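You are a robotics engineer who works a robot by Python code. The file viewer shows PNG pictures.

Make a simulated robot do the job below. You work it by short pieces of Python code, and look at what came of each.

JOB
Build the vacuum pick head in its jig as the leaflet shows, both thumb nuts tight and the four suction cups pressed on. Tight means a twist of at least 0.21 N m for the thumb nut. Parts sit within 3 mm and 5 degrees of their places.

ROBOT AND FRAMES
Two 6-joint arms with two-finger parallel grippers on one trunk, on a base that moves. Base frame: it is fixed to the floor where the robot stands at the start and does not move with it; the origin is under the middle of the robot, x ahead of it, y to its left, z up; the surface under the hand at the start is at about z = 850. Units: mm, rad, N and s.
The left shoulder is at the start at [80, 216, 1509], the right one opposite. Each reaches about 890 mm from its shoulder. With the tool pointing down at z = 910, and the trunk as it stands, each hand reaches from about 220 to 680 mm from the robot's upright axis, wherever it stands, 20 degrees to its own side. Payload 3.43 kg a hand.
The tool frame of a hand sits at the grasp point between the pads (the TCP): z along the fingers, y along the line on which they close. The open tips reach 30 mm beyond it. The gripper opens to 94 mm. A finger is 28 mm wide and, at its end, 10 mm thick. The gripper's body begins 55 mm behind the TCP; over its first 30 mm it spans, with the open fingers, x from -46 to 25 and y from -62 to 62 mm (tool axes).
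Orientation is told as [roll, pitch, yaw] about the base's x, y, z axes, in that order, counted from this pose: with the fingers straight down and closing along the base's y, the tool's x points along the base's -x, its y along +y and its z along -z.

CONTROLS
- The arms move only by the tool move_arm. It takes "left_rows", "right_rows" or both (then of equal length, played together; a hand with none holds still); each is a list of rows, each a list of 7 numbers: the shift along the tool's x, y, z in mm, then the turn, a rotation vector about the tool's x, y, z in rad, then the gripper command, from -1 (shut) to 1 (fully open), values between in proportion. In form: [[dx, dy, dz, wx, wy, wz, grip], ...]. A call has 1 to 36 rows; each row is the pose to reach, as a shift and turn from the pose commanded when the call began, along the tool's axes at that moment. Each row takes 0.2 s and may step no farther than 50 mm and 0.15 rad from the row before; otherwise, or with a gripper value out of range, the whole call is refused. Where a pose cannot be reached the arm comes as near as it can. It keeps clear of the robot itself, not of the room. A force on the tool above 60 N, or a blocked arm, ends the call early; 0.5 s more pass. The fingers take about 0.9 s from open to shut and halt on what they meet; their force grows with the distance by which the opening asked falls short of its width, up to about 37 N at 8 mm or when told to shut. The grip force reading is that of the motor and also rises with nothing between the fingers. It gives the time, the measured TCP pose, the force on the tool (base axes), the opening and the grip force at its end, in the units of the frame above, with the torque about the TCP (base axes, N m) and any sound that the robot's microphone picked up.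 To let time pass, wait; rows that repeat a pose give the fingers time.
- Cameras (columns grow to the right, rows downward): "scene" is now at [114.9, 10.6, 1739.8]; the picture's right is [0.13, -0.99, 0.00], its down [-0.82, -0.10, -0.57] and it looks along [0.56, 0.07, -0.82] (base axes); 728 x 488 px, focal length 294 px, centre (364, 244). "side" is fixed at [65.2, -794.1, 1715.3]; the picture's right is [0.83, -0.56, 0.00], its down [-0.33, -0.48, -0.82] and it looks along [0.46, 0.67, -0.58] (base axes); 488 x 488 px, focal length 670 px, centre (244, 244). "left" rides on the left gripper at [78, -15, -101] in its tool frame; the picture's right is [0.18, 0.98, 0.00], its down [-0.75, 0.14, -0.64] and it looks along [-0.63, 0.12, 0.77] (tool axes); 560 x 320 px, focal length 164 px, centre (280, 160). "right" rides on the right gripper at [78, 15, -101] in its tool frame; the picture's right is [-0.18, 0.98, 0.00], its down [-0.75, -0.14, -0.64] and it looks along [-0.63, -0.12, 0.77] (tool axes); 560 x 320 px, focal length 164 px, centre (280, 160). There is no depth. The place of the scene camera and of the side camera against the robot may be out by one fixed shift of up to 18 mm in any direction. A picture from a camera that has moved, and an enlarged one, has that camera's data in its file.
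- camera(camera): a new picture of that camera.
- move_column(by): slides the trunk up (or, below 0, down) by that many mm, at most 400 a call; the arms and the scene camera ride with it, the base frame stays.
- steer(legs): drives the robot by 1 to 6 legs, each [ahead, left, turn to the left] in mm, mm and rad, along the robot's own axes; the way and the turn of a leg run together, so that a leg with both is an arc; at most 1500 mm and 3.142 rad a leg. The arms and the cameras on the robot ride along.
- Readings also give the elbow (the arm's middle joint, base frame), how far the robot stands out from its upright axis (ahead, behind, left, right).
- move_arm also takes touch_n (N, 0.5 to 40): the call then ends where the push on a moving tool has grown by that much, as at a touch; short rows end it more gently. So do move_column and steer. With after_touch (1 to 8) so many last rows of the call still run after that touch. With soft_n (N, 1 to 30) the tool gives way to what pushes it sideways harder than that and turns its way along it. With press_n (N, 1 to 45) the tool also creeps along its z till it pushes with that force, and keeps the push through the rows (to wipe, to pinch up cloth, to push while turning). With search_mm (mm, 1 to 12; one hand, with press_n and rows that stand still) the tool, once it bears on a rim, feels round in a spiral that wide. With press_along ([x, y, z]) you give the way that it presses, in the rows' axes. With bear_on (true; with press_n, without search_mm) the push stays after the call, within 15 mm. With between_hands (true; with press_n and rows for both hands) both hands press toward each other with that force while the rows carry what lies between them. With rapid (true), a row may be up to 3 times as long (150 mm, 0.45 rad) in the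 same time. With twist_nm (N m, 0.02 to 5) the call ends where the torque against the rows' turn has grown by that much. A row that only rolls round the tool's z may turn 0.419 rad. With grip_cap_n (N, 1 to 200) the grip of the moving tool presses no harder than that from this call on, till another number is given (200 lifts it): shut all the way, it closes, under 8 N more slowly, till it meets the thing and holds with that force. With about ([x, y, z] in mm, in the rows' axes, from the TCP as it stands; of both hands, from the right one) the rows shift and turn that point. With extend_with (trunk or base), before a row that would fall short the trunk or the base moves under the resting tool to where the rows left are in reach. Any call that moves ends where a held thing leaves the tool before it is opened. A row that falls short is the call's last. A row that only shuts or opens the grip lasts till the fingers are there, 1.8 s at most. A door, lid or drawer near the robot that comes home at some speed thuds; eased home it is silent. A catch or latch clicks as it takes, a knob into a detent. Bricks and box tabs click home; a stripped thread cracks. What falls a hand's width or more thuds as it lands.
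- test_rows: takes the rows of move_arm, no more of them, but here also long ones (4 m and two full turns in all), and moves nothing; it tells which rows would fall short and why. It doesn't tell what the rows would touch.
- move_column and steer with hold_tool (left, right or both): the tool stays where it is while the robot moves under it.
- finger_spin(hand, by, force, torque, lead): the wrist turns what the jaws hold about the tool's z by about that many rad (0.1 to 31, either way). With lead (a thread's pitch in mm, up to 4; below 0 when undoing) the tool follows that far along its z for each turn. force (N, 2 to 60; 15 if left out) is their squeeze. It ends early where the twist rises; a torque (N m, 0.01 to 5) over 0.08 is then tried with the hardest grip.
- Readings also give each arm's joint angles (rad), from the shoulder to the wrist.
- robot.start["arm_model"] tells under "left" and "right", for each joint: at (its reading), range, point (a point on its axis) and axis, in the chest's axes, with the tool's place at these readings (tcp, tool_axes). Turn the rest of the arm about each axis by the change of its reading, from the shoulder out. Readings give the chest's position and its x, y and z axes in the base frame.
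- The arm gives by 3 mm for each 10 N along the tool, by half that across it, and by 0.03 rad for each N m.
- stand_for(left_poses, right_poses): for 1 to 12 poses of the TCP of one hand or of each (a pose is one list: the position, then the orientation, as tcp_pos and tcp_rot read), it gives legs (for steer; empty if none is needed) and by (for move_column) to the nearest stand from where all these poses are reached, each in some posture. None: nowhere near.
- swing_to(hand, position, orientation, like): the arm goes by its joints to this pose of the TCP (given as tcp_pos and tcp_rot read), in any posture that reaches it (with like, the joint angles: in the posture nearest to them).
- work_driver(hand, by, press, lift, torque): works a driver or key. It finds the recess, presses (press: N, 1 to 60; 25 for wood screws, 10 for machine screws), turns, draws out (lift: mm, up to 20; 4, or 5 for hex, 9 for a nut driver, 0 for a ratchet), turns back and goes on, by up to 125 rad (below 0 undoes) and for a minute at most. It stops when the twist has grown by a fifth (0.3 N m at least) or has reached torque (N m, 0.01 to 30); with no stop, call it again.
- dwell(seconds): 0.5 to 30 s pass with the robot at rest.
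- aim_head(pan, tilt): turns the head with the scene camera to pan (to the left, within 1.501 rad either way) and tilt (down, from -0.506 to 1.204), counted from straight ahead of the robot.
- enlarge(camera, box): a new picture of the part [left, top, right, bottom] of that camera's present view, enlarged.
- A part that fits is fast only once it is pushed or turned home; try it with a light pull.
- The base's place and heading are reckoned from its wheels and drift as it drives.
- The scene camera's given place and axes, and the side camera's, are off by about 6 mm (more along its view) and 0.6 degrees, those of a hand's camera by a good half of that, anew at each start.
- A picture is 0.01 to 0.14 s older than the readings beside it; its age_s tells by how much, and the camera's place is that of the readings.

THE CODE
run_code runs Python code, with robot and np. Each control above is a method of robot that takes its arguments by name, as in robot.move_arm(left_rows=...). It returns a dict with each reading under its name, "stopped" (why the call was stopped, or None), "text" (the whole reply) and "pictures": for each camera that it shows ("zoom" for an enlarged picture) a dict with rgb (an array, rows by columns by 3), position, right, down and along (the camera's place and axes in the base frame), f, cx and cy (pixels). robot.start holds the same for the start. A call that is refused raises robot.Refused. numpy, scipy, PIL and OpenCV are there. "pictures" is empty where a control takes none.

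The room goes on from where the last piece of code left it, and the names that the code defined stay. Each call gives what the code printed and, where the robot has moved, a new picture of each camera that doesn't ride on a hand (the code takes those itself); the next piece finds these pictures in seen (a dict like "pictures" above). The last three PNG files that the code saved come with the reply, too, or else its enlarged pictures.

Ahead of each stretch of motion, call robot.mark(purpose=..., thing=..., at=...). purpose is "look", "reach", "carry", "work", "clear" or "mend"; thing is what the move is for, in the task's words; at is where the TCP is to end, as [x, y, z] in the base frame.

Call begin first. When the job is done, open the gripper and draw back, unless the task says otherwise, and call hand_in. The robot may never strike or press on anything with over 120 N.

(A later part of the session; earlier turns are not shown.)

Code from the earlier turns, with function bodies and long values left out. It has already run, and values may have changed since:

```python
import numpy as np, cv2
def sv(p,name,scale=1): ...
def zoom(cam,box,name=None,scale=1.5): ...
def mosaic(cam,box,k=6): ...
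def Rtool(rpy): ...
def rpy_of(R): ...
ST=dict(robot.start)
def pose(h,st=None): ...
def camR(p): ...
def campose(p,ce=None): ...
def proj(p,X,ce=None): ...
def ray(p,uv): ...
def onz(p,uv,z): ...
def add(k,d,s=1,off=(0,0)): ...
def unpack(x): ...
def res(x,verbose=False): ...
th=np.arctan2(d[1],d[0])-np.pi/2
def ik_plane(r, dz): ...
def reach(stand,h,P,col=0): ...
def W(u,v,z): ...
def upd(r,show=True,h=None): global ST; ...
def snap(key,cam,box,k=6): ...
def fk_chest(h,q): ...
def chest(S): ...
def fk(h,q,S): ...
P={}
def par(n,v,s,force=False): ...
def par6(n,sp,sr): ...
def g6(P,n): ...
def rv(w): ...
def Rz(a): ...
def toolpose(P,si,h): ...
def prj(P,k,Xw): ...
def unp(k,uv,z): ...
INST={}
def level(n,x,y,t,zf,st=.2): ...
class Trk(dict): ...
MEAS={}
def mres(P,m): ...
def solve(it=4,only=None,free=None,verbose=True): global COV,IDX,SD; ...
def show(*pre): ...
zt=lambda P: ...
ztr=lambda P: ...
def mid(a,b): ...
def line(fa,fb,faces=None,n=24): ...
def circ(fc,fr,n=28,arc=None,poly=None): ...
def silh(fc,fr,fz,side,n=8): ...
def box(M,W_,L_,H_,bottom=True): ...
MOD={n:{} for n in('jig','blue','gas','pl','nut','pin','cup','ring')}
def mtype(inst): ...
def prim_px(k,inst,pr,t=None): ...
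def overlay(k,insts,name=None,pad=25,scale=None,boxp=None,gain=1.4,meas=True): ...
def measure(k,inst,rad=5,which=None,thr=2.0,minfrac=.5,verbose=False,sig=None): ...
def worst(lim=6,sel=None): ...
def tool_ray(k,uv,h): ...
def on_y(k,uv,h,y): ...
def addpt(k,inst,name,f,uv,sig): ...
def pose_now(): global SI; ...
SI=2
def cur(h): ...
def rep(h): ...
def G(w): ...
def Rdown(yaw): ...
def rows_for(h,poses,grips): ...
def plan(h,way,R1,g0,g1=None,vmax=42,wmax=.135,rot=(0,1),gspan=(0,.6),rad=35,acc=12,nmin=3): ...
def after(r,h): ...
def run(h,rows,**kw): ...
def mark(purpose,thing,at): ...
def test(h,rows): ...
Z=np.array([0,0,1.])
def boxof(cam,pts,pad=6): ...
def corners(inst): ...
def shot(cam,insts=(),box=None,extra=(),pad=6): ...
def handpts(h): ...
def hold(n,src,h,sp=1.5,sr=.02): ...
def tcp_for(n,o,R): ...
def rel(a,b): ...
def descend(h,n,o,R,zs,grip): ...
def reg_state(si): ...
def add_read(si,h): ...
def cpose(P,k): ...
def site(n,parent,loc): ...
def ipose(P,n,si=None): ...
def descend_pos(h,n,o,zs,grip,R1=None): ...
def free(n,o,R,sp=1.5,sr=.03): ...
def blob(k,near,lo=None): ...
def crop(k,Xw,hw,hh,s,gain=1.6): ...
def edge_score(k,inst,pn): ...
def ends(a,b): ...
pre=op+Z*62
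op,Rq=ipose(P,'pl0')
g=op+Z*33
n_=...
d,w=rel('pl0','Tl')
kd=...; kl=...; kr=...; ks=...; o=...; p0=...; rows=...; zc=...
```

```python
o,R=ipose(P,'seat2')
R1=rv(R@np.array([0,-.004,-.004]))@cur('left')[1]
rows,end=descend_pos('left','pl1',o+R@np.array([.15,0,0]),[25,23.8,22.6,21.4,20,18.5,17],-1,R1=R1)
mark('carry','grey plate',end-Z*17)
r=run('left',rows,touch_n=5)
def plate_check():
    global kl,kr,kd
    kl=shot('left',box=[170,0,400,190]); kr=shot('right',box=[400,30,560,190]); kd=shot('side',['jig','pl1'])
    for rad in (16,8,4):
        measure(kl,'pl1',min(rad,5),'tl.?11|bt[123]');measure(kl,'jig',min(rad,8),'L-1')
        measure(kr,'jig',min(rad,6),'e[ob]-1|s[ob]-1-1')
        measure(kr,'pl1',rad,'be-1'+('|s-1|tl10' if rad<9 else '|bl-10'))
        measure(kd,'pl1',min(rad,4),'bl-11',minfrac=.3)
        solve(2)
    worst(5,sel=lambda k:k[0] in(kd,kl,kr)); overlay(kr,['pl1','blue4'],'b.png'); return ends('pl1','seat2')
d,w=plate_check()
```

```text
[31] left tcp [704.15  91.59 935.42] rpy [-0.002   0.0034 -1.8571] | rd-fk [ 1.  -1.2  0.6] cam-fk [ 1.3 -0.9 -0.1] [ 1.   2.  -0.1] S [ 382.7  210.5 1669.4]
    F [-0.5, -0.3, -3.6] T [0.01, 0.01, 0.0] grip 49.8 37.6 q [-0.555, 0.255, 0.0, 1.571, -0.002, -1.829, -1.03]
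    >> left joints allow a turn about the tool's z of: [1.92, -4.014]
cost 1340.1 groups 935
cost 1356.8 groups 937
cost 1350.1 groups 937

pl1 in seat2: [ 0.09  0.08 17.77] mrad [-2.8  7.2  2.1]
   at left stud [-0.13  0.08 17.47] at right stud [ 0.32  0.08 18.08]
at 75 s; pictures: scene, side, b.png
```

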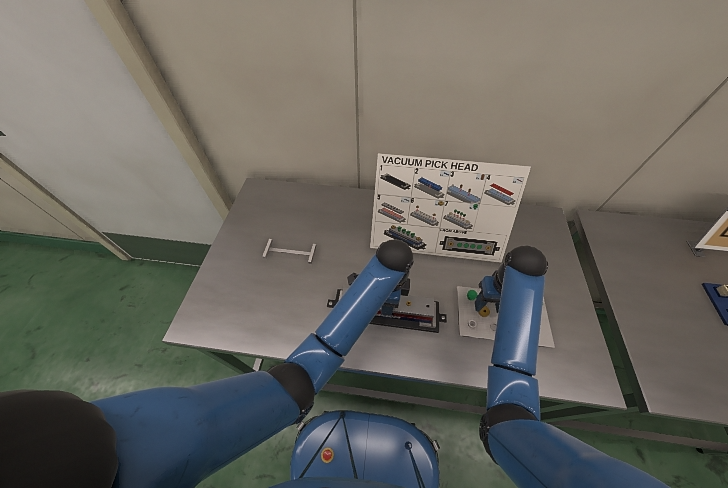

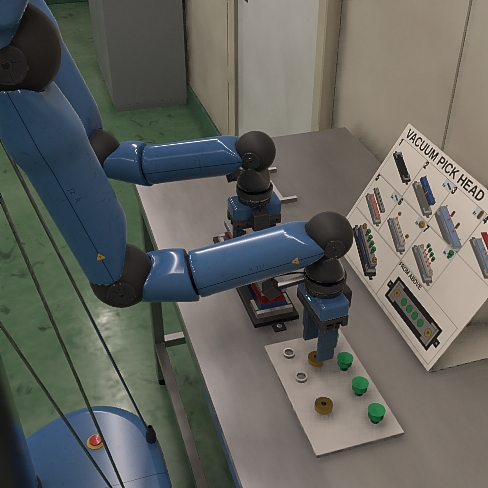

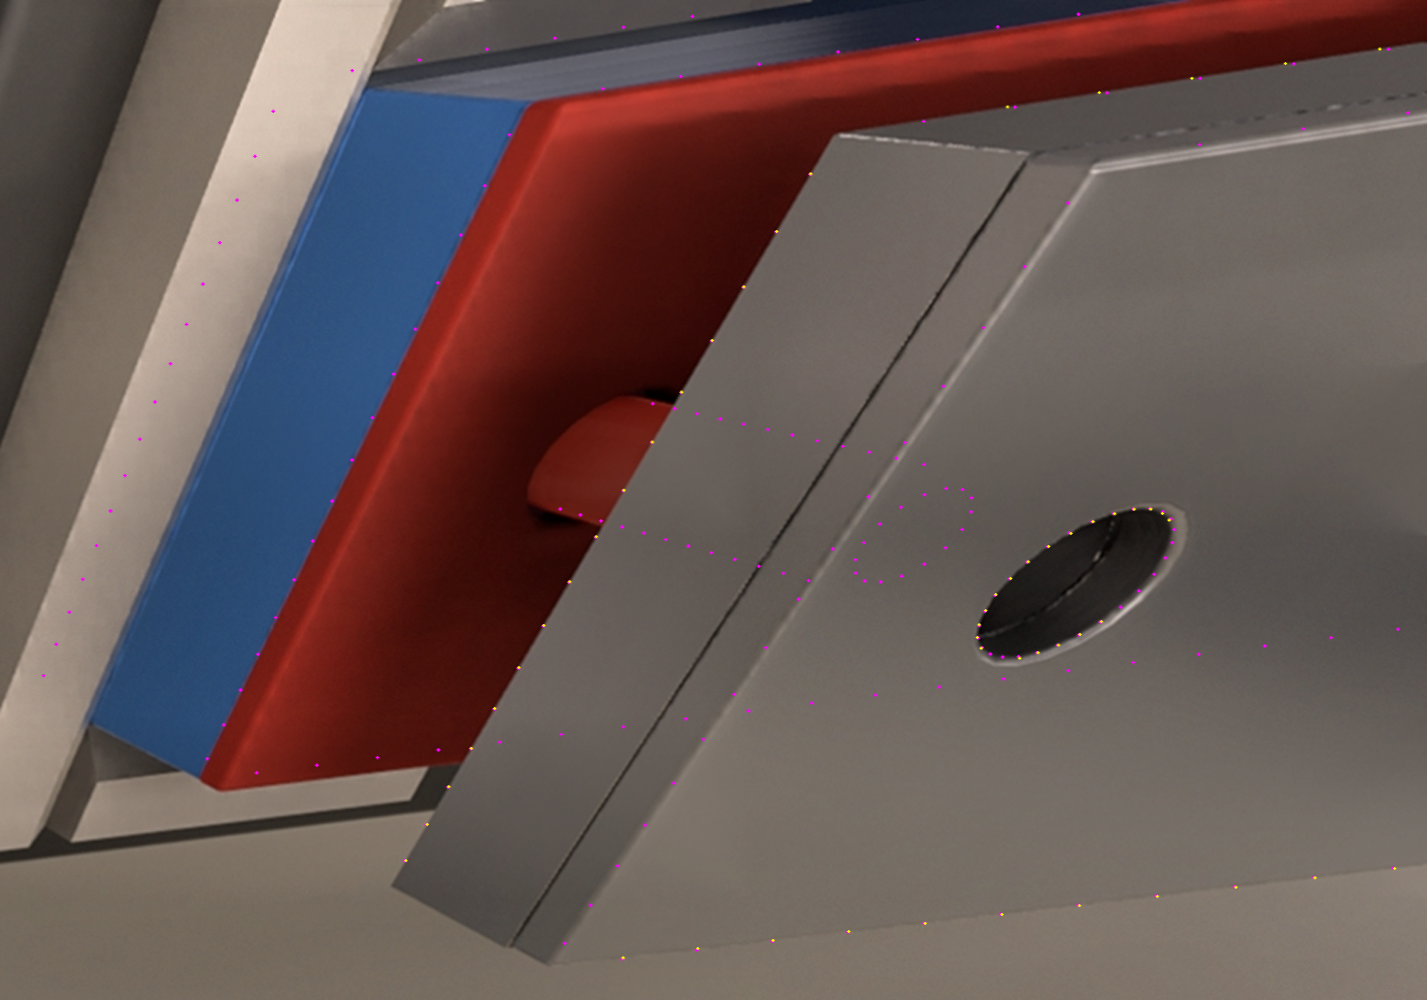

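```python
R1=rv(R@np.array([.001,-.003,-.001]))@cur('left')[1]
rows,end=descend_pos('left','pl1',o,[15,12,10,8.6,7,5,3,1.3,0,-1,-2,-2.8,-3.4],-1,R1=R1)
mark('carry','grey plate',end+Z*3.4)
r=run('left',rows,touch_n=10)
d,w=plate_check()
```

```text
[32] left tcp [703.16  90.79 918.02] rpy [ 0.0048  0.0028 -1.8586] | rd-fk [1.3 0.3 1. ] cam-fk [ 1.   1.4 -0.5] [-0.6  1.1 -0.4] S [ 382.5  210.5 1669.3]
    F [0.4, 0.4, -3.5] T [-0.07, 0.01, 0.0] grip 49.8 36.9 q [-0.559, 0.246, 0.0, 1.529, -0.005, -1.772, -1.028]
    >> left joints allow a turn about the tool's z of: [1.92, -4.014]
    >> stopped in row 13 (left hand): the force on the tool changed by as much as was asked; the commanded pose now lies on the row's line, as far along as the tool got
cost 1375.6 groups 947
cost 1356.7 groups 947
cost 1357.1 groups 947

pl1 in seat2: [ 0.12 -1.17 -1.18] mrad [ 2.9 -0.5  0.1]
   at left stud [ 0.11 -1.17 -0.88] at right stud [ 0.14 -1.17 -1.49]
at 79 s; pictures: scene, side, b.png
```

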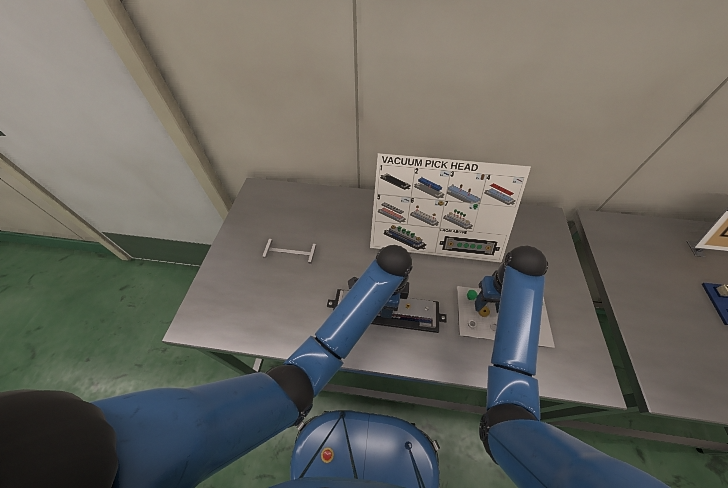

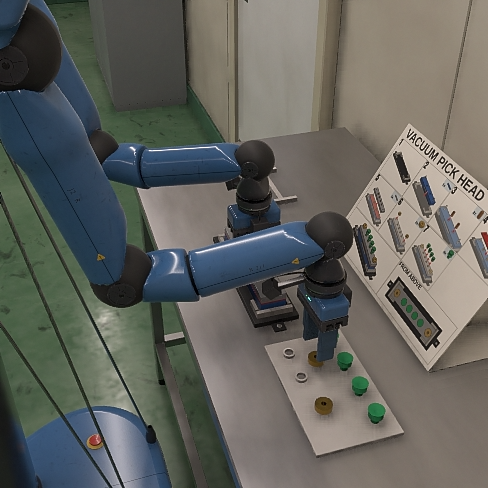

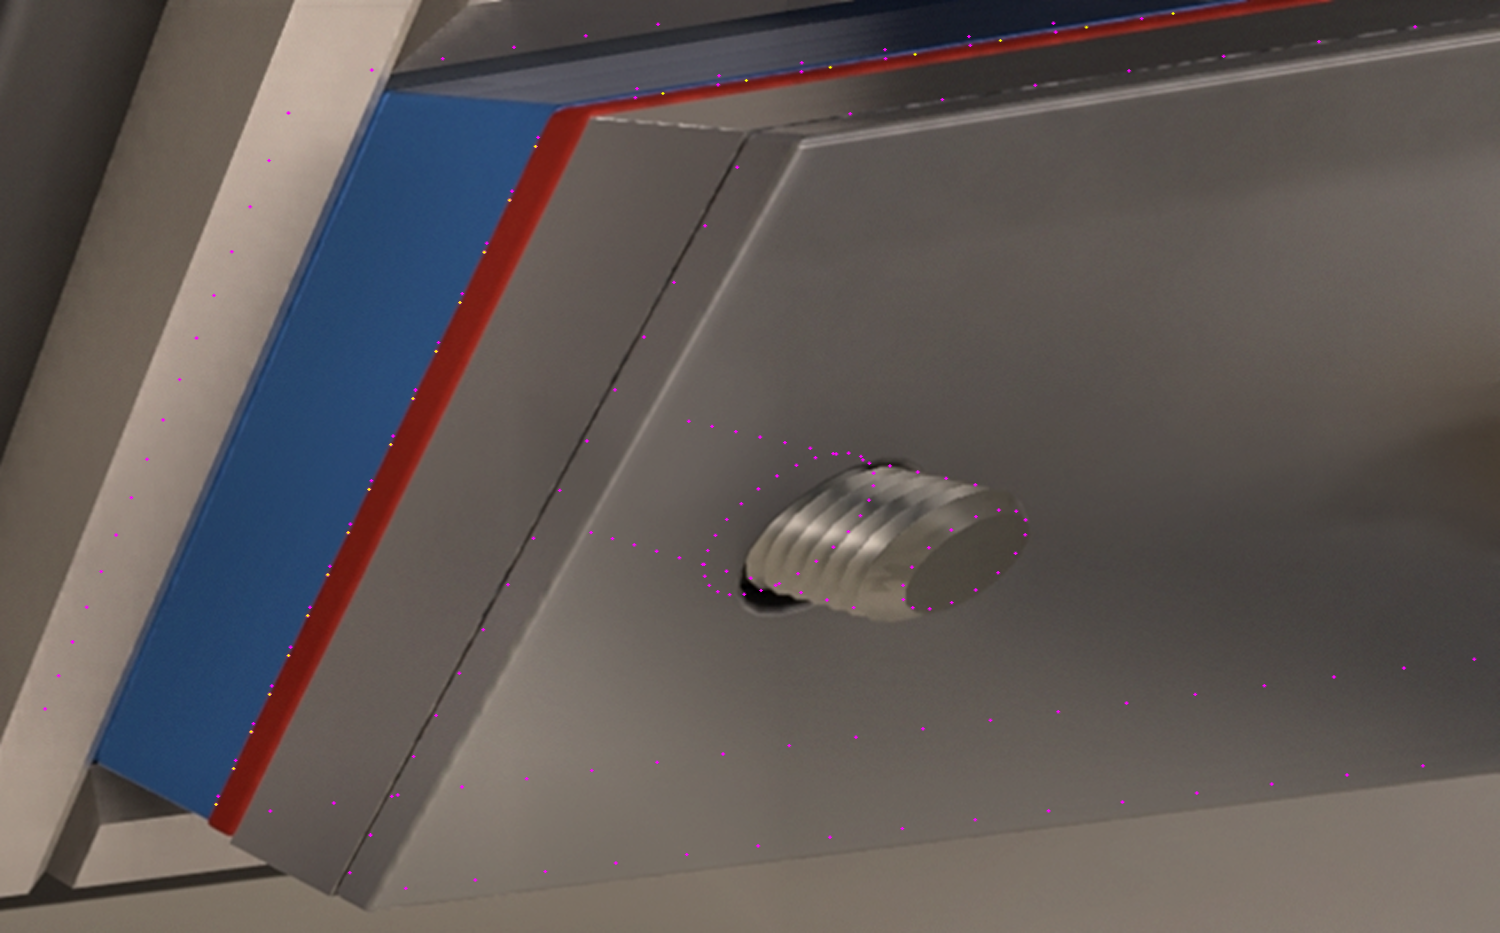

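```python
for key in [k for k in MEAS if k[0] in(kr,kd,kl) and k[1]=='pl1']: del MEAS[key]
p0,_=cur('left'); park=W(660,600,968)
mark('clear','grey plate',park)
r=run('left',[[0,0,0,0,0,0,G(68)]]); p0,_=cur('left')
rows=plan('left',[np.r_[p0[:2],966],park],Rdown(th-.5),G(68),rot=(.2,1),rad=22); test('left',rows)
r=run('left',rows)
o,R=ipose(P,'blue4'); level('blue5',o[0],o[1],P['blue4.t'],lambda P:P['z0']+P['j.h'])
o,R=ipose(P,'seat2'); free('pl2',o,R,[.6,.6,1],.005)
kl=shot('left',box=[0,0,300,230]); ks=shot('scene',['jig','pl2']); kd=shot('side',['jig','pl2']); kr=shot('right',box=[170,0,560,190])
for rad in (10,6,3):
    measure(kl,'jig',rad,'e[ob]1|s[ob].?1-1');
    if rad<7: measure(kl,'blue5',rad,'st.*'); measure(kl,'pl2',rad,'bt.*|tl1.*')
    measure(kr,'blue5',min(rad,5),'st-1');measure(kr,'jig',min(rad,6),'e[ob]-1|s[ob]-1-1');measure(kr,'pl2',min(rad,5),'tl10')
    for i in('nut1','nut2','ring1','ring2'): measure(kr,i,min(rad,5),'h|i|o')
    measure(ks,'blue5',2,'st.*');measure(ks,'jig',3,'eo.*|s[ob].*-1');measure(ks,'pl2',2,'bt.*')
    measure(kd,'blue5',3,'st1');measure(kd,'jig',3,'e[ob]-1|s[ob]-1-1')
    solve(2)
worst(6,sel=lambda k:k[0] in(ks,kd,kl,kr)); rel('blue5','jig'); ends('pl2','blue5'); rel('nut1','Tr')
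overlay(kl,['pl2','blue5','jig'],'a.png',pad=40);overlay(ks,['pl2','blue5'],'b.png')
```

```text
[33] left tcp [703.07  89.93 917.23] rpy [ 0.0061  0.0042 -1.8591] | rd-fk [-0.  -0.9  0.3] cam-fk [ 2.3 -0.2  0.3] [-1.3  0.  -0.4] S [ 381.9  210.8 1669.4]
    F [-0.2, 0.1, 1.4] T [-0.02, 0.0, -0.03] grip 67.7 0.0 q [-0.559, 0.246, 0.0, 1.529, -0.005, -1.772, -1.028]
    >> left_mean force: [0.41, -0.16, -0.83]
    >> right_mean force: [0.22, 0.0, -0.16]
    >> left joints allow a turn about the tool's z of: [1.92, -4.014]
13 rows: every row is in reach
[34] left tcp [803.81 388.84 968.07] rpy [-0.0053  0.0033 -0.7863] | rd-fk [ 1.8 -0.6  2.2] cam-fk [ 0.3 -1.2  1. ] [-0.2 -0.4  0.1] S [ 382.1  210.9 1669.4]
    F [0.8, 0.4, -1.0] T [0.0, 0.04, 0.02] grip 67.7 0.0 q [0.201, 0.162, 0.0, 1.801, 0.002, -1.969, -0.714]
    >> left joints allow a turn about the tool's z of: [2.269, -3.665]
cost 1415.1 groups 977
cost 1530.6 groups 984
cost 1461.1 groups 983
('l34', 'jig', 'so-1-1') chi2 47.3 mean 3.3; ('l34', 'blue5', 'st-1') chi2 14.6 mean 0.0; ('l34', 'pl2', 'bt0') chi2 166.1 mean -3.2; ('l34', 'pl2', 'bt1') chi2 16.5 mean -0.6; ('s34', 'pl2', 'bt2') chi2 6.2 mean -0.3; 
blue5 in jig: [ 0.38 -0.22 12.08] mrad [0.  0.  1.2]
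pl2 in blue5: [ 0.19 -0.17 24.65] mrad [2.  4.1 1.4]
   at left stud [ 0.04 -0.17 24.86] at right stud [ 0.34 -0.17 24.43]
nut1 in Tr: [ 0.43 -0.16 66.76] mrad [-420.1 3106.4   -2.3]
at 82 s; pictures: scene, side, a.png, b.png
```

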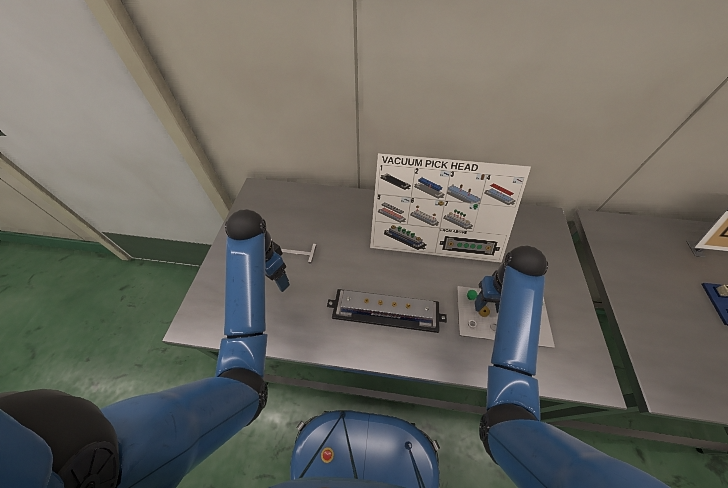

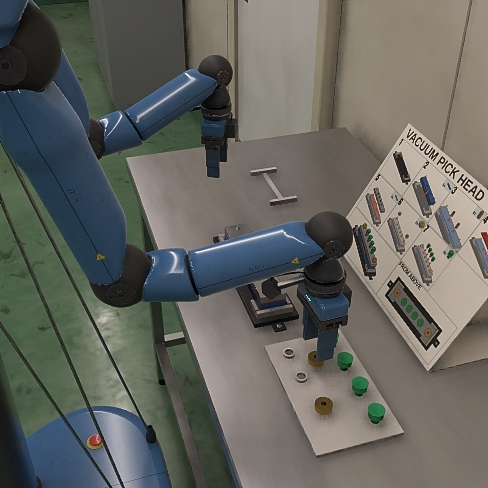

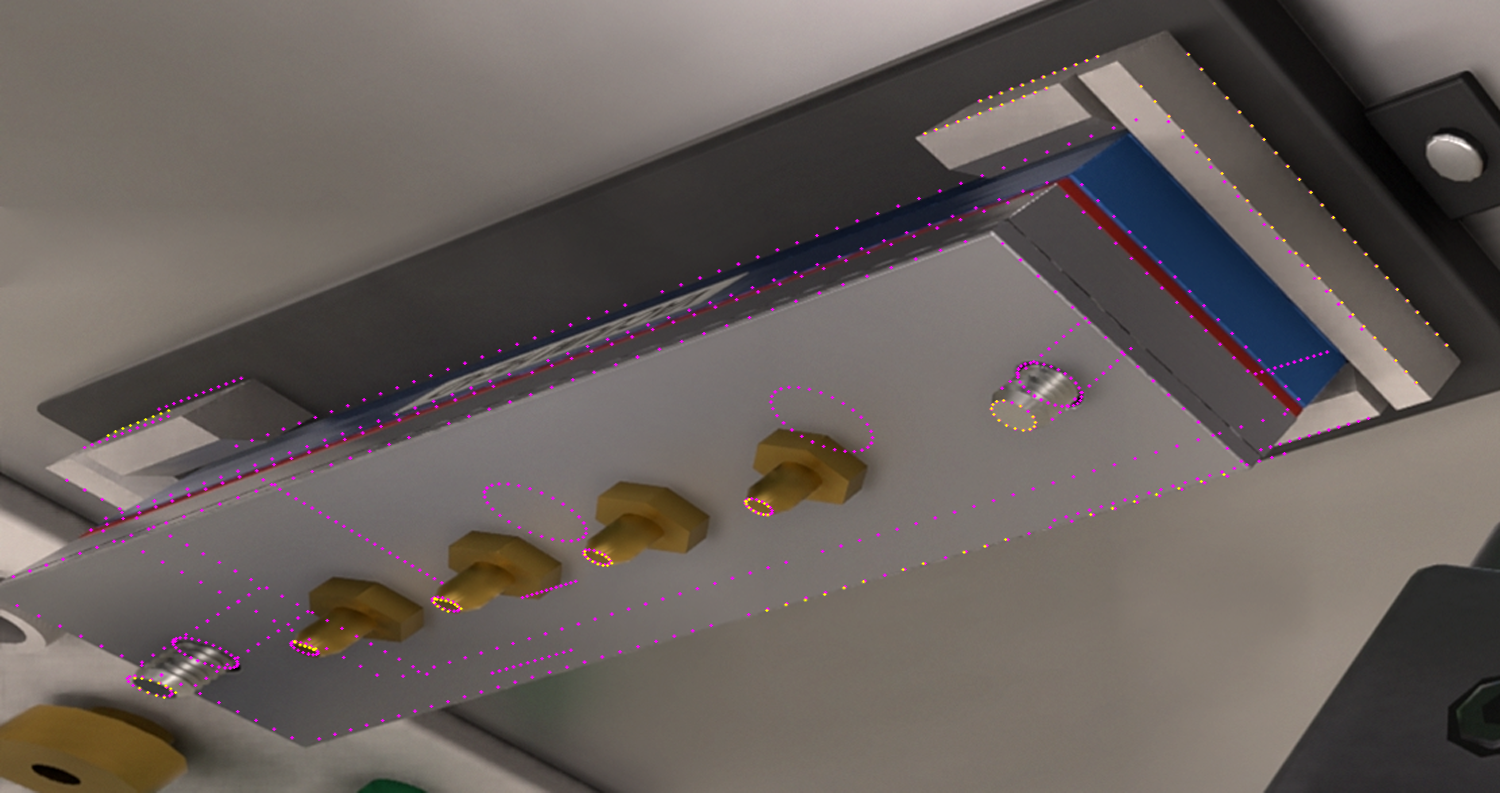

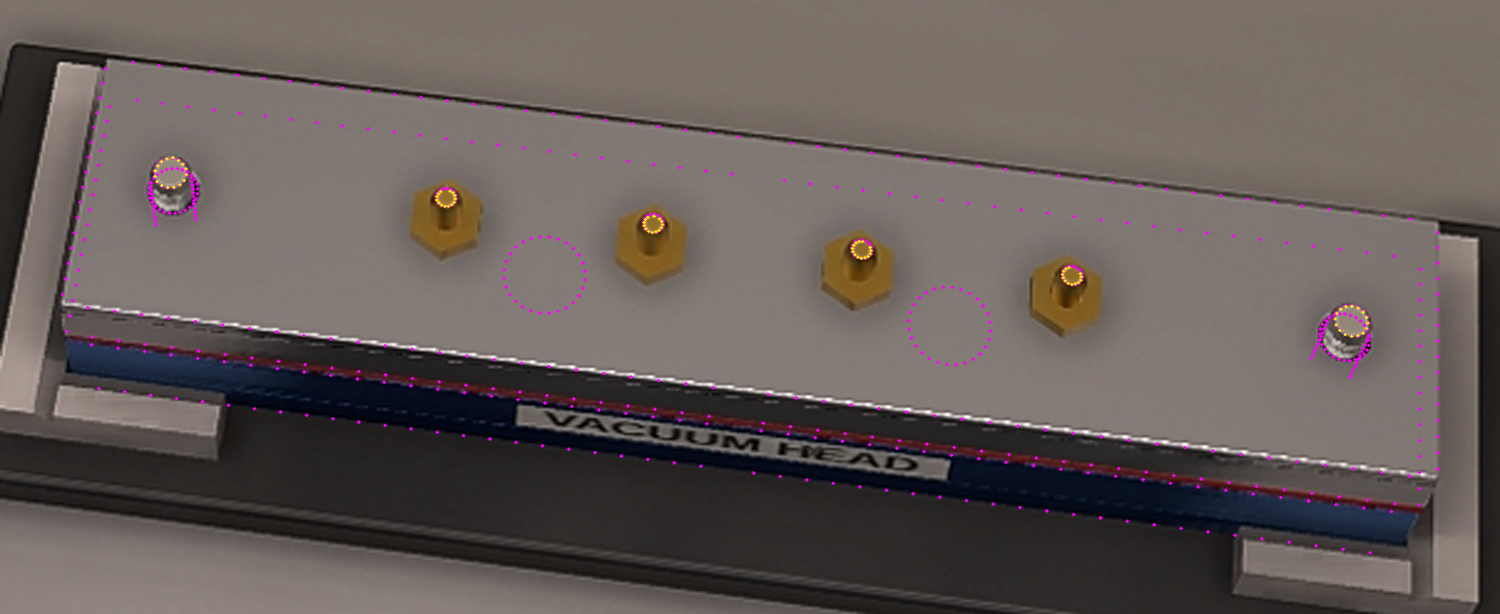

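```python
for key in [('l34','jig','so-1-1'),('l34','pl2','bt0'),('l34','pl2','bt1')]: MEAS.pop(key,None)
solve(2); ends('pl2','blue5')
par('n.rb',10,2); MOD['nut']['boss']=circ(lambda P:(0,0,0),lambda P:P['n.rb'],40,arc=1)
overlay('l34',['nut1'],'b.png',pad=60)
o,R=ipose(P,'nut1'); g=o+Z*34
mark('reach','first thumb nut',g)
rows=plan('right',[g],Rdown(P['nut1.t']+np.pi/12),G(45),acc=8)
r=run('right',rows); print(g)
kr=shot('right',box=[140,10,420,170])
for rad in (10,5,3):
    n_=measure(kr,'nut1',rad,'h|o')
    for i in('nut2','ring1','ring2'): measure(kr,i,min(rad,7),'h|i|o')
    solve(2)
d,w=rel('nut1','Tr'); rep('right'); overlay(kr,['nut1'],'a.png',pad=150)
```

```text
cost 1389.8 groups 980
pl2 in blue5: [ 0.09 -0.19 24.76] mrad [0.5 4.7 1.1]
   at left stud [-0.03 -0.19 24.81] at right stud [ 0.21 -0.19 24.71]
[35] right tcp [ 653.04 -178.45  890.73] rpy [ 0.     -0.0002 -0.2506] | rd-fk [-0.3 -0.8  0.2] cam-fk [-0.6 -0.8 -0.8] [ 1.2 -0.7 -0.3] S [ 382.1  210.9 1669.4]
    F [0.3, 0.1, -0.8] T [0.05, 0.01, 0.02] grip 44.7 0.0 q [0.187, 0.143, 0.0, 1.58, 0.0, -1.723, -0.209]
    >> right joints allow a turn about the tool's z of: [3.142, -2.793]
[ 652.521 -178.073  891.125]
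cost 1397.8 groups 988
cost 1396.0 groups 988
cost 1395.9 groups 988
nut1 in Tr: [ 0.64  0.14 34.2 ] mrad [  409.5 -3114.5     0.3]
[35] right tcp [ 653.09 -178.37  891.31] rpy [-0.0002 -0.0003 -0.2499] | rd-fk [-0.3 -0.8  0.2] cam-fk [-0.6 -0.8 -0.8] [ 1.2 -0.7 -0.3] S [ 382.1  210.9 1669.4]
    F [0.3, 0.1, -0.8] T [0.05, 0.01, 0.02] grip 44.7 0.0 q [0.187, 0.143, 0.0, 1.58, 0.0, -1.723, -0.209]
at 84 s; pictures: scene, side, b.png, a.png
```

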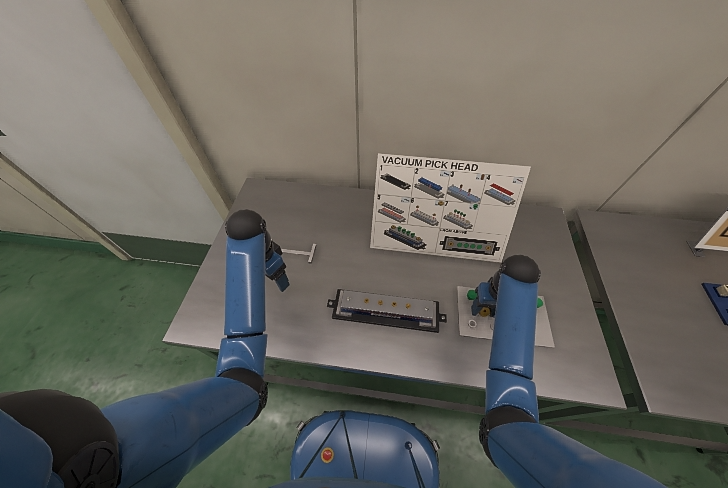

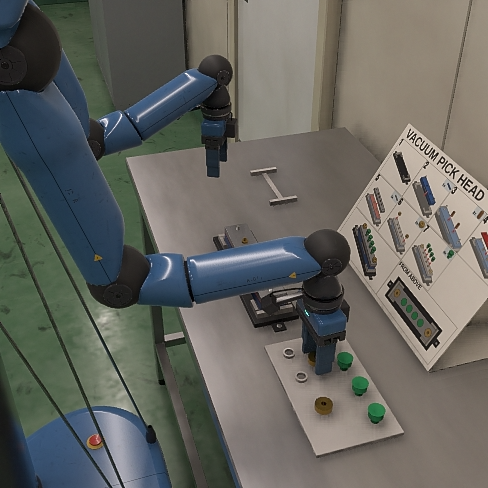

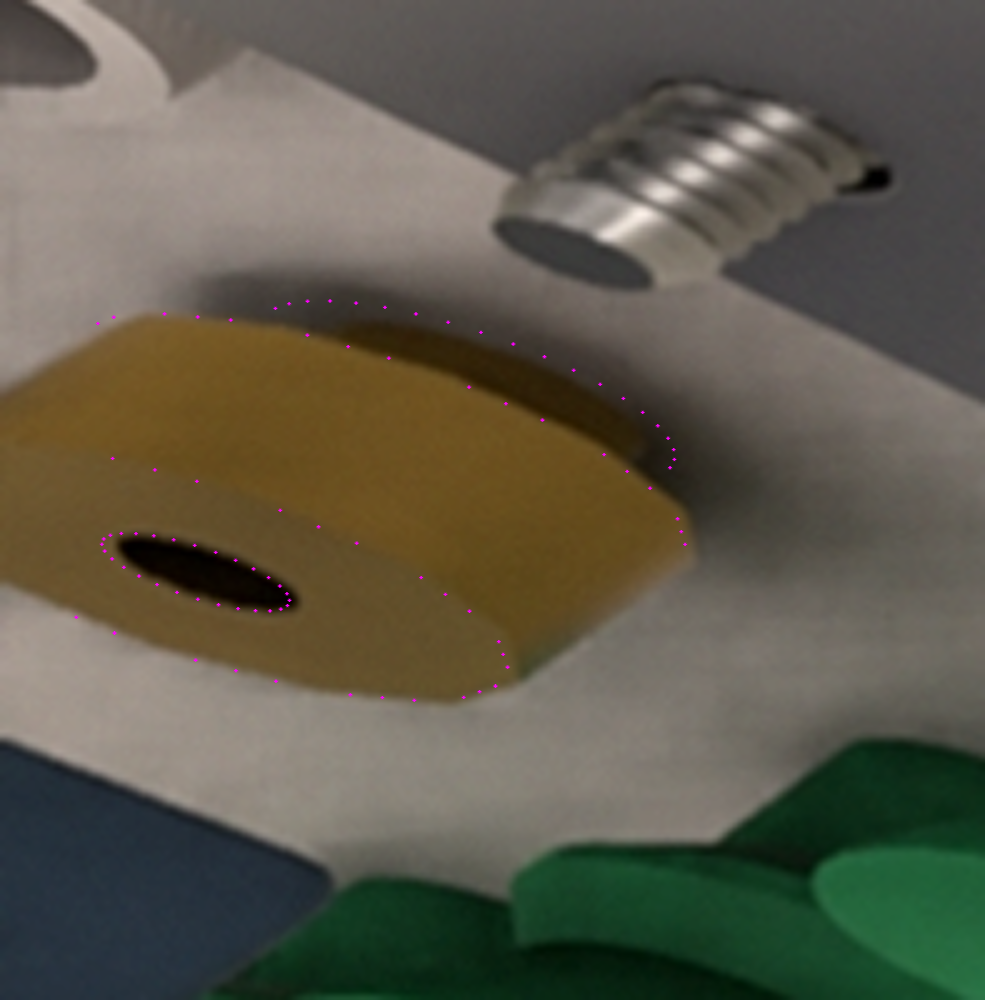

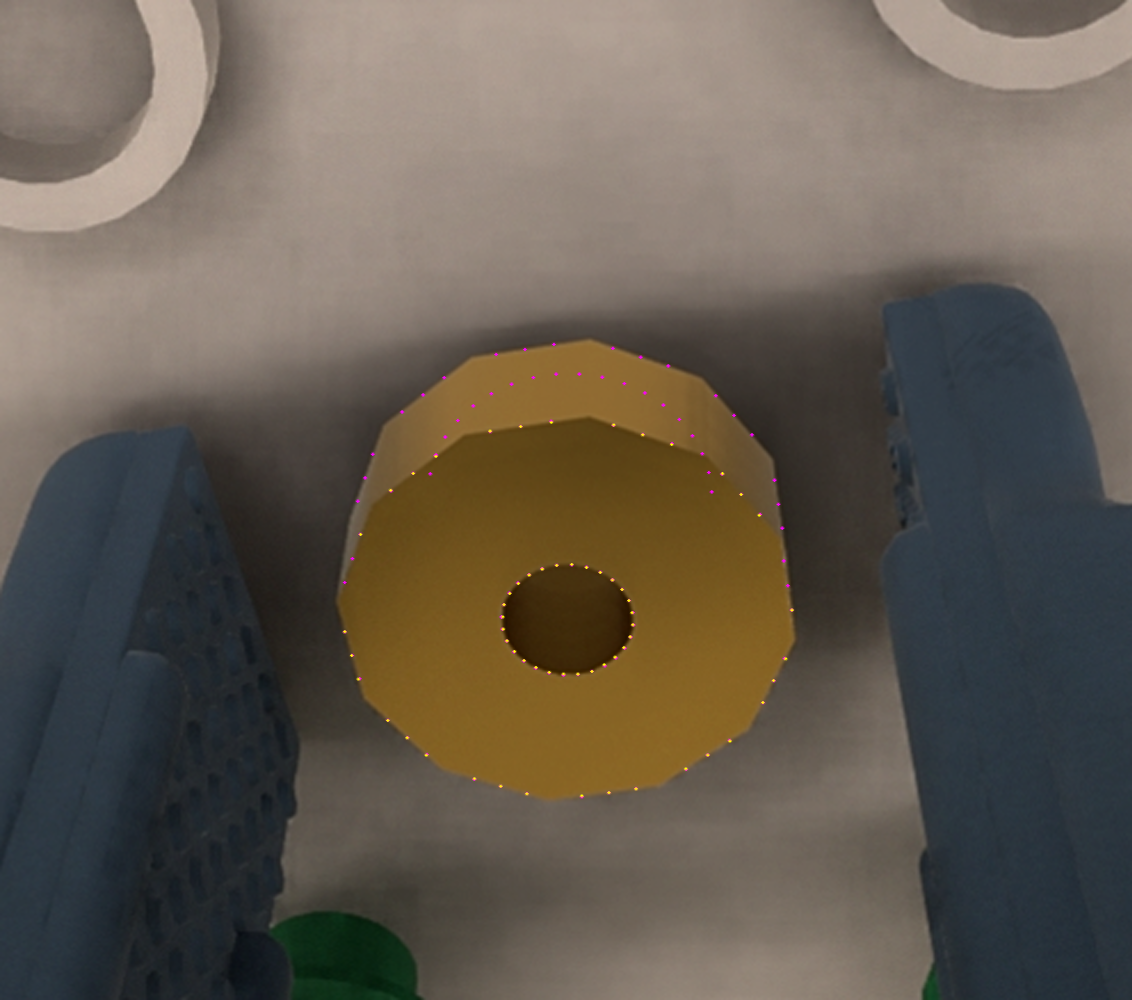

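```python
par('n.rb',8,.5,True)
hold('nut1h','nut1','right',.8,.02); I=INST['nut1h']; INST['nut1h']=(I[0],I[1],I[2]*[0,0,1],I[3])
mark('reach','first thumb nut',g)
r=run('right',[[.5,.1,0,0,0,0,G(40)],[.5,.1,0,0,0,0,-1]],grip_cap_n=200)
site('studL','blue5',lambda P:(0,P['s.l'],P['b.H']+P['s.h']));site('studR','blue5',lambda P:(0,-P['s.l'],P['b.H']+P['s.h']))
if 26<ST['right_grip_width']<31 and not r['stopped']:
    o,R=ipose(P,'studL'); p1=o+Z*(34.2+5); p0,_=cur('right'); zc=964
    rows=plan('right',[np.r_[p0[:2],zc],np.r_[p1[:2],zc],p1],Rdown(th+np.pi/2),-1,rad=30,rot=(.08,.95)); test('right',rows)
    mark('carry','first thumb nut',p1)
    r=run('right',rows)
    kr=shot('right',box=[150,0,400,190]); kl=shot('left',box=[0,60,260,230]); kd=shot('side',['pl2','nut1h'])
    overlay(kr,['pl2','nut1h','jig'],'a.png',pad=100);overlay(kl,['nut1h','blue5'],'b.png');overlay(kd,['pl2','nut1h'],'c.png')
```

```text
[36] right tcp [ 652.21 -178.54  890.89] rpy [-0.     -0.0002 -0.2496] | rd-fk [ 0.8  0.  -0.8] cam-fk [ 1.2 -0.5  0.8] [-1.1  0.4 -0.7] S [ 382.1  210.9 1669.4]
    F [0.4, 0.3, 0.8] T [0.03, 0.03, 0.0] grip 26.9 36.9 q [0.188, 0.141, 0.0, 1.583, 0.0, -1.724, -0.211]
    >> right joints allow a turn about the tool's z of: [3.142, -2.793]
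16 rows: every row is in reach
[37] right tcp [733.58 196.28 947.26] rpy [-0.0003 -0.0029  1.2809] | rd-fk [ 0.7 -0.4  0. ] cam-fk [ 1.1 -0.6  0.2] [-0.3  1.6  1.1] S [ 382.2  210.6 1669.4]
    F [-0.5, -0.2, -0.1] T [0.01, 0.03, -0.03] grip 26.9 37.0 q [-0.682, 0.379, 0.0, 1.426, 0.002, -1.803, -0.871]
    >> right joints allow a turn about the tool's z of: [3.84, -2.094]
at 89 s; pictures: scene, side, a.png, b.png, c.png
```

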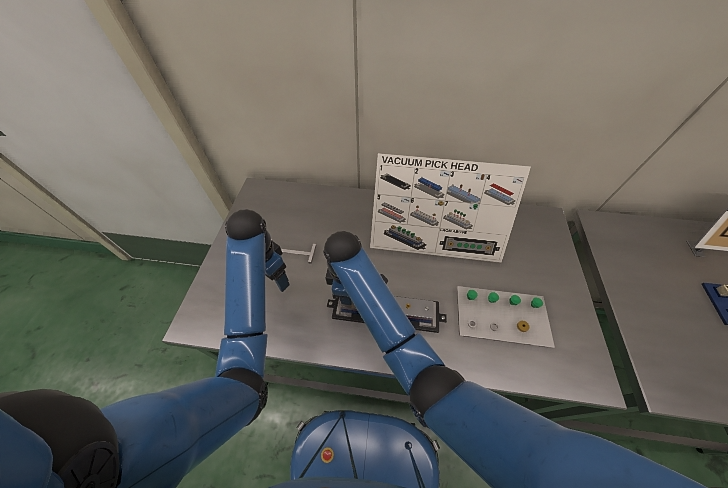

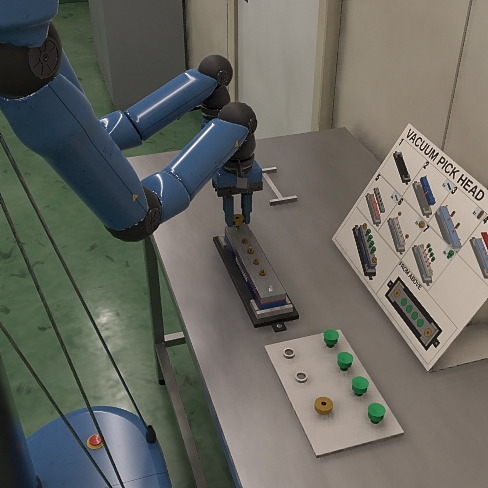

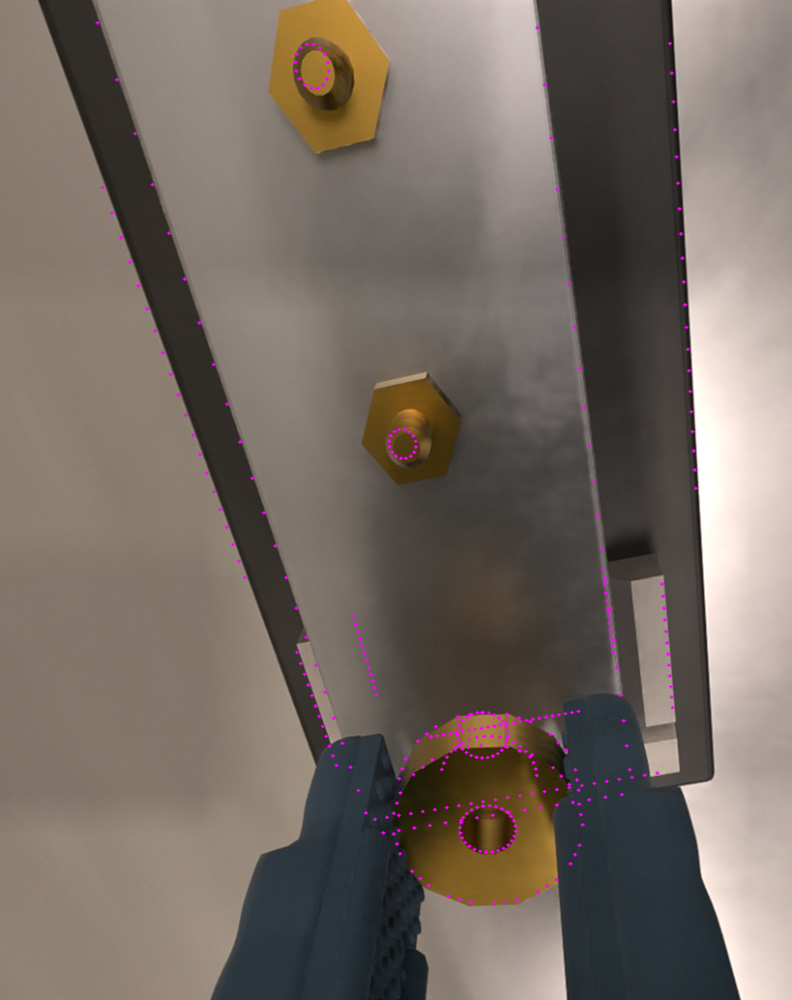

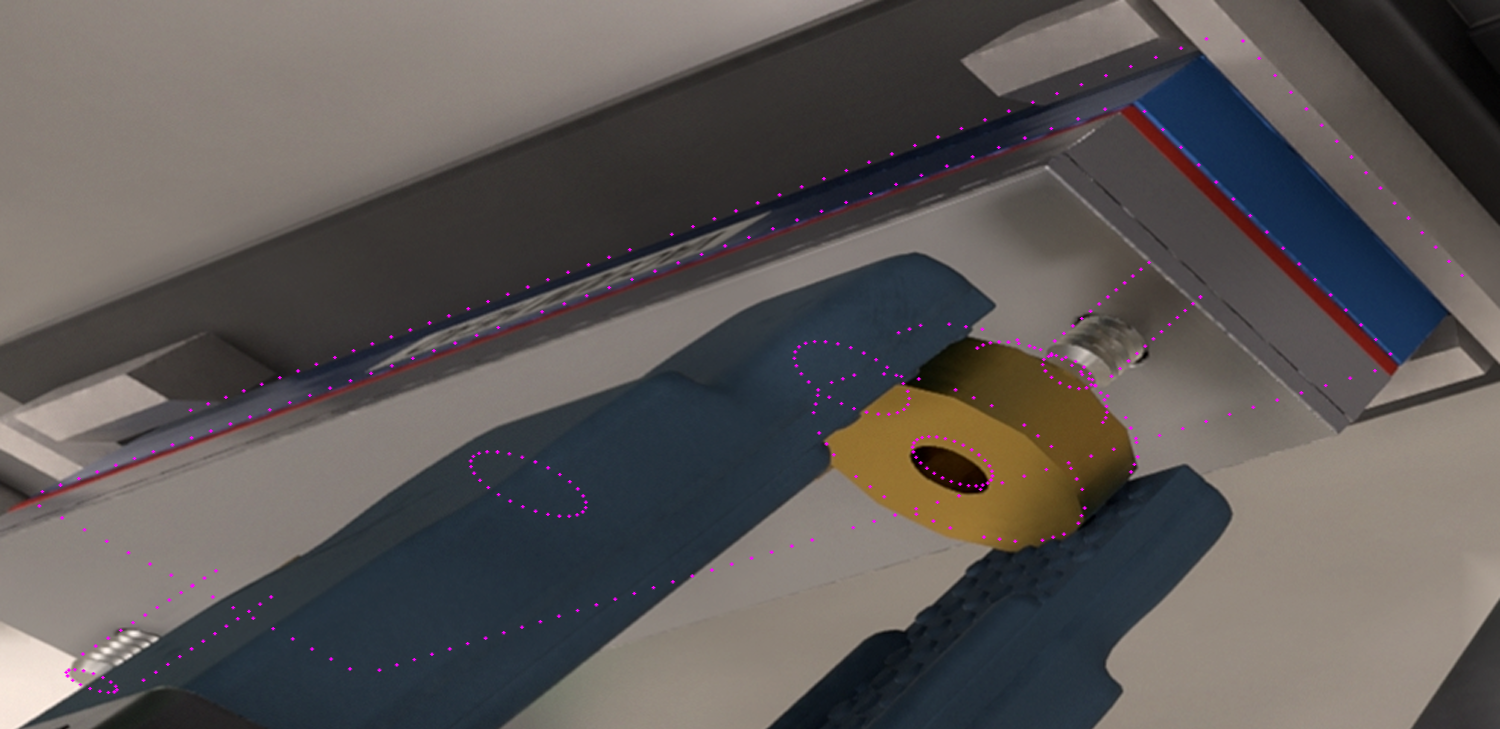

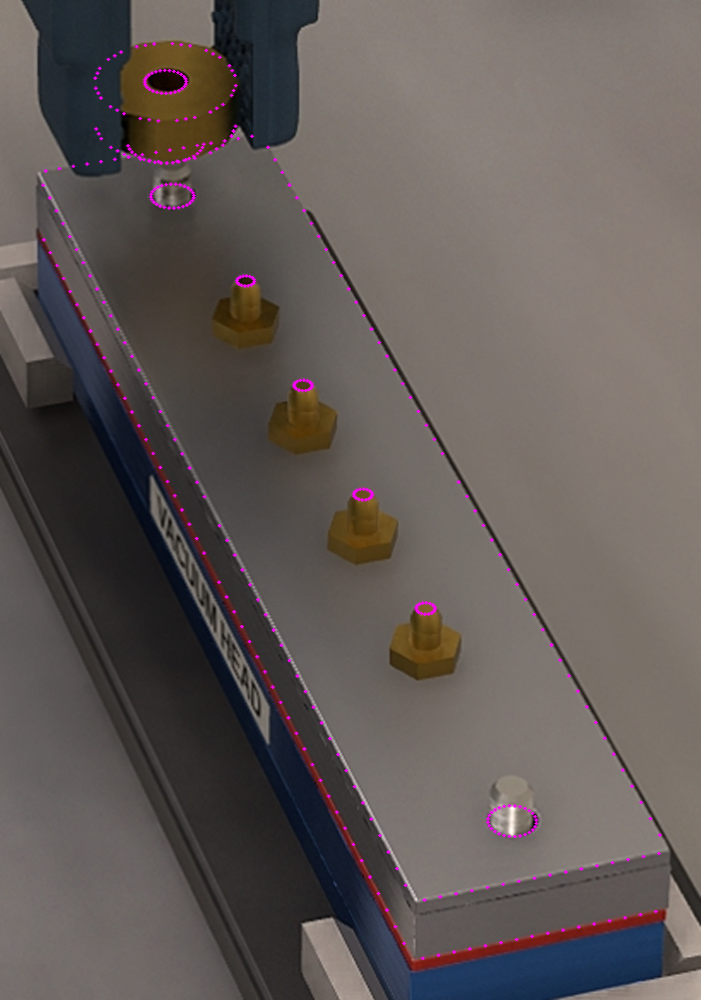

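```python
for rad in (9,5,3):
    measure(kr,'jig',rad,'L.*|so1.*',minfrac=.4); measure(kr,'pl2',rad,'tl.?11'+('|bt[23]' if rad<6 else ''),minfrac=.4); measure(kr,'nut1h',min(rad,5),'h|o|b',minfrac=.4)
    measure(kl,'jig',min(rad,4),'e[ob]1|s[ob]1-1'); measure(kl,'nut1h',rad,'h|o'+('|b' if rad<6 else ''),minfrac=.4); measure(kl,'blue5',3,'st-1')
    measure(kd,'nut1h',3,'h|o|b',minfrac=.4); measure(kd,'pl2',2,'be-1|tl10'); measure(kd,'blue5',2,'st-1')
    solve(2)
worst(5,sel=lambda k:k[0] in(kd,kl,kr)); show('nut1h',f'h.right.{SI}'); ends('pl2','blue5')
def axis(a,b):
    oa,Ra=ipose(P,a,SI); ob,Rb=ipose(P,b,SI); d=Rb.T@(oa-ob); t=(Rb.T@Ra[:,2])[:2]
    print(f'{a} in {b}:',d.round(2),'lean mrad',(t*1e3).round(1)); return d,t
axis('nut1h','studL'); axis('nut1h','Tr'); rep('right')
sv(np.hstack([cv2.resize(overlay(k,['nut1h'],pad=30),(500,500)) for k in(kr,kl,kd)]),'a.png')
```

```text
cost 1428.4 groups 1006
cost 1422.9 groups 1008
cost 1423.3 groups 1008
('d37', 'nut1h', 'b') chi2 6.3 mean -0.0; 
nut1h.0=0.00(0.23), nut1h.3=-0.0003(0.0086), nut1h.1=0.05(0.15), nut1h.4=-0.0137(0.0063), nut1h.2=-0.66(0.34), nut1h.5=0.0128(0.0185)
h.right.37.0=0.17(0.16), h.right.37.3=0.0005(0.0024), h.right.37.1=-0.61(0.27), h.right.37.4=-0.0009(0.0013), h.right.37.2=0.07(0.19), h.right.37.5=0.0005(0.0010)
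pl2 in blue5: [ 0.22 -0.18 24.73] mrad [ 1.3 -0.3  0.8]
   at left stud [ 0.13 -0.18 24.87] at right stud [ 0.31 -0.18 24.59]
nut1h in studL: [-0.71  0.33  5.85] lean mrad [ -0.5 -17.1]
nut1h in Tr: [ 0.    0.05 33.54] lean mrad [13.4 -0.4]
[37] right tcp [733.76 195.67 947.33] rpy [-0.0009 -0.0037  1.2814] | rd-fk [ 0.7 -0.4  0. ] cam-fk [ 1.1 -0.6  0.2] [-0.3  1.6  1.1] S [ 382.2  210.6 1669.4]
    F [-0.5, -0.2, -0.1] T [0.01, 0.03, -0.03] grip 26.9 37.0 q [-0.682, 0.379, 0.0, 1.426, 0.002, -1.803, -0.871]
at 89 s; pictures: a.png
```

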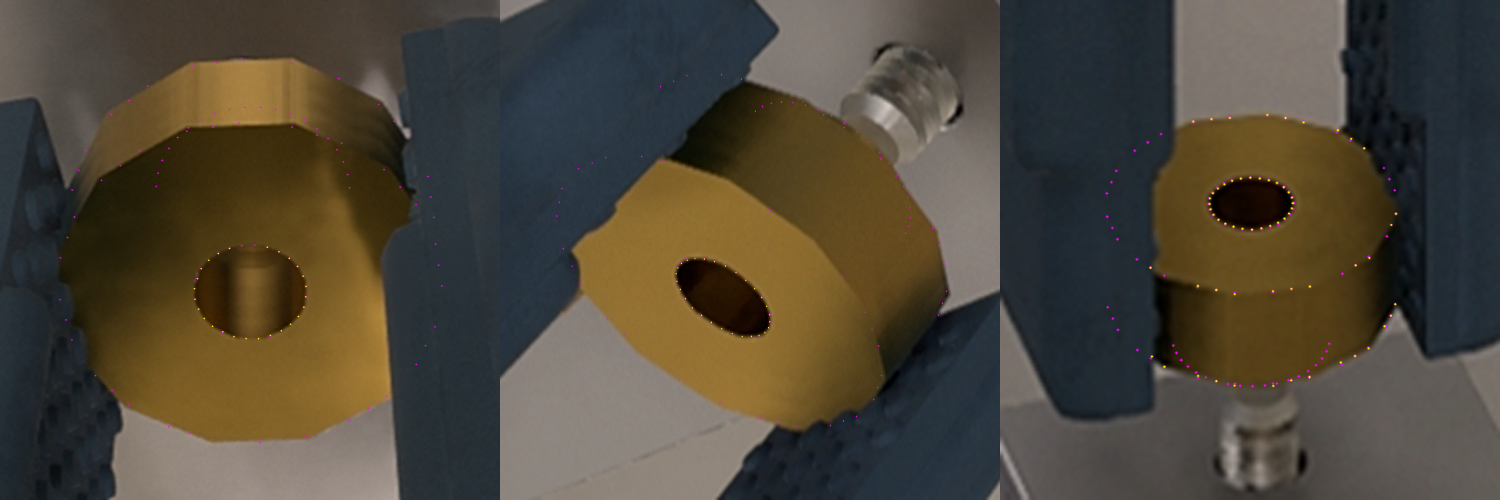

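```python
o,R=ipose(P,'studL')
rows,end=descend_pos('right','nut1h',o+R@np.array([-.1,.1,0]),[4,2.3,1,0,-1,-2,-3,-4,-5,-6],-1,R1=Rdown(th+np.pi/2))
mark('carry','first thumb nut',end+Z*4)
r=run('right',rows,touch_n=4); axis('nut1h','studL')
def nut_check(n,site_,left=True):
    global kr,kl,kd
    kr=shot('right',box=[150,0,400,190]); kd=shot('side',['pl2',n]); ks_=[kr,kd]
    if left: kl=shot('left',box=[0,60,260,230]); ks_.append(kl)
    for rad in (9,5,3):
        measure(kr,'jig',rad,'L.*|so1.*' if left else 'eo-1|so-1.*',minfrac=.4); measure(kr,n,min(rad,5),'h|o|b',minfrac=.4)
        if left: measure(kl,'jig',min(rad,4),'e[ob]1|s[ob]1-1'); measure(kl,n,rad,'h|o'+('|b' if rad<6 else ''),minfrac=.4)
        measure(kd,n,min(rad,4),'h|o',minfrac=.4); measure(kd,'jig',3,'e[ob]-1|s[ob].?1-1')
        solve(2,verbose=False)
    worst(5,sel=lambda k:k[0] in ks_); rep('right')
    sv(np.hstack([cv2.resize(overlay(k,[n],pad=40,scale=3),(600,600),interpolation=cv2.INTER_AREA) for k in ks_]),'a.png')
    return axis(n,site_)
d,t=nut_check('nut1h','studL')
```

```text
[38] right tcp [733.34 195.81 938.33] rpy [ 0.0028 -0.0001  1.2818] | rd-fk [ 0.7 -1.2  0.5] cam-fk [ 0.2 -0.1  0.9] [ 0.8 -1.2 -0.8] S [ 382.3  211.  1669.4]
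    F [-0.9, -0.1, -1.3] T [-0.03, 0.03, 0.01] grip 27.0 36.4 q [-0.681, 0.377, 0.0, 1.401, 0.002, -1.78, -0.873]
    >> right joints allow a turn about the tool's z of: [3.84, -2.094]
    >> stopped in row 8 (right hand): the force on the tool changed by as much as was asked; the commanded pose now lies on the row's line, as far along as the tool got
nut1h in studL: [-1.27  0.24 -3.15] lean mrad [  3.2 -13.6]
('l38', 'nut1h', 'h') chi2 6.2 mean -0.5; ('l38', 'nut1h', 'o') chi2 5.6 mean 0.4; 
[38] right tcp [733.84 195.83 938.48] rpy [0.002  0.0009 1.282 ] | rd-fk [ 0.7 -1.2  0.5] cam-fk [ 0.2 -0.1  0.9] [ 0.8 -1.2 -0.8] S [ 382.3  211.  1669.4]
    F [-0.9, -0.1, -1.3] T [-0.03, 0.03, 0.01] grip 27.0 36.4 q [-0.681, 0.377, 0.0, 1.401, 0.002, -1.78, -0.873]
nut1h in studL: [-0.66  0.27 -3.07] lean mrad [-3.5 -4.4]
at 91 s; pictures: scene, side, a.png
```

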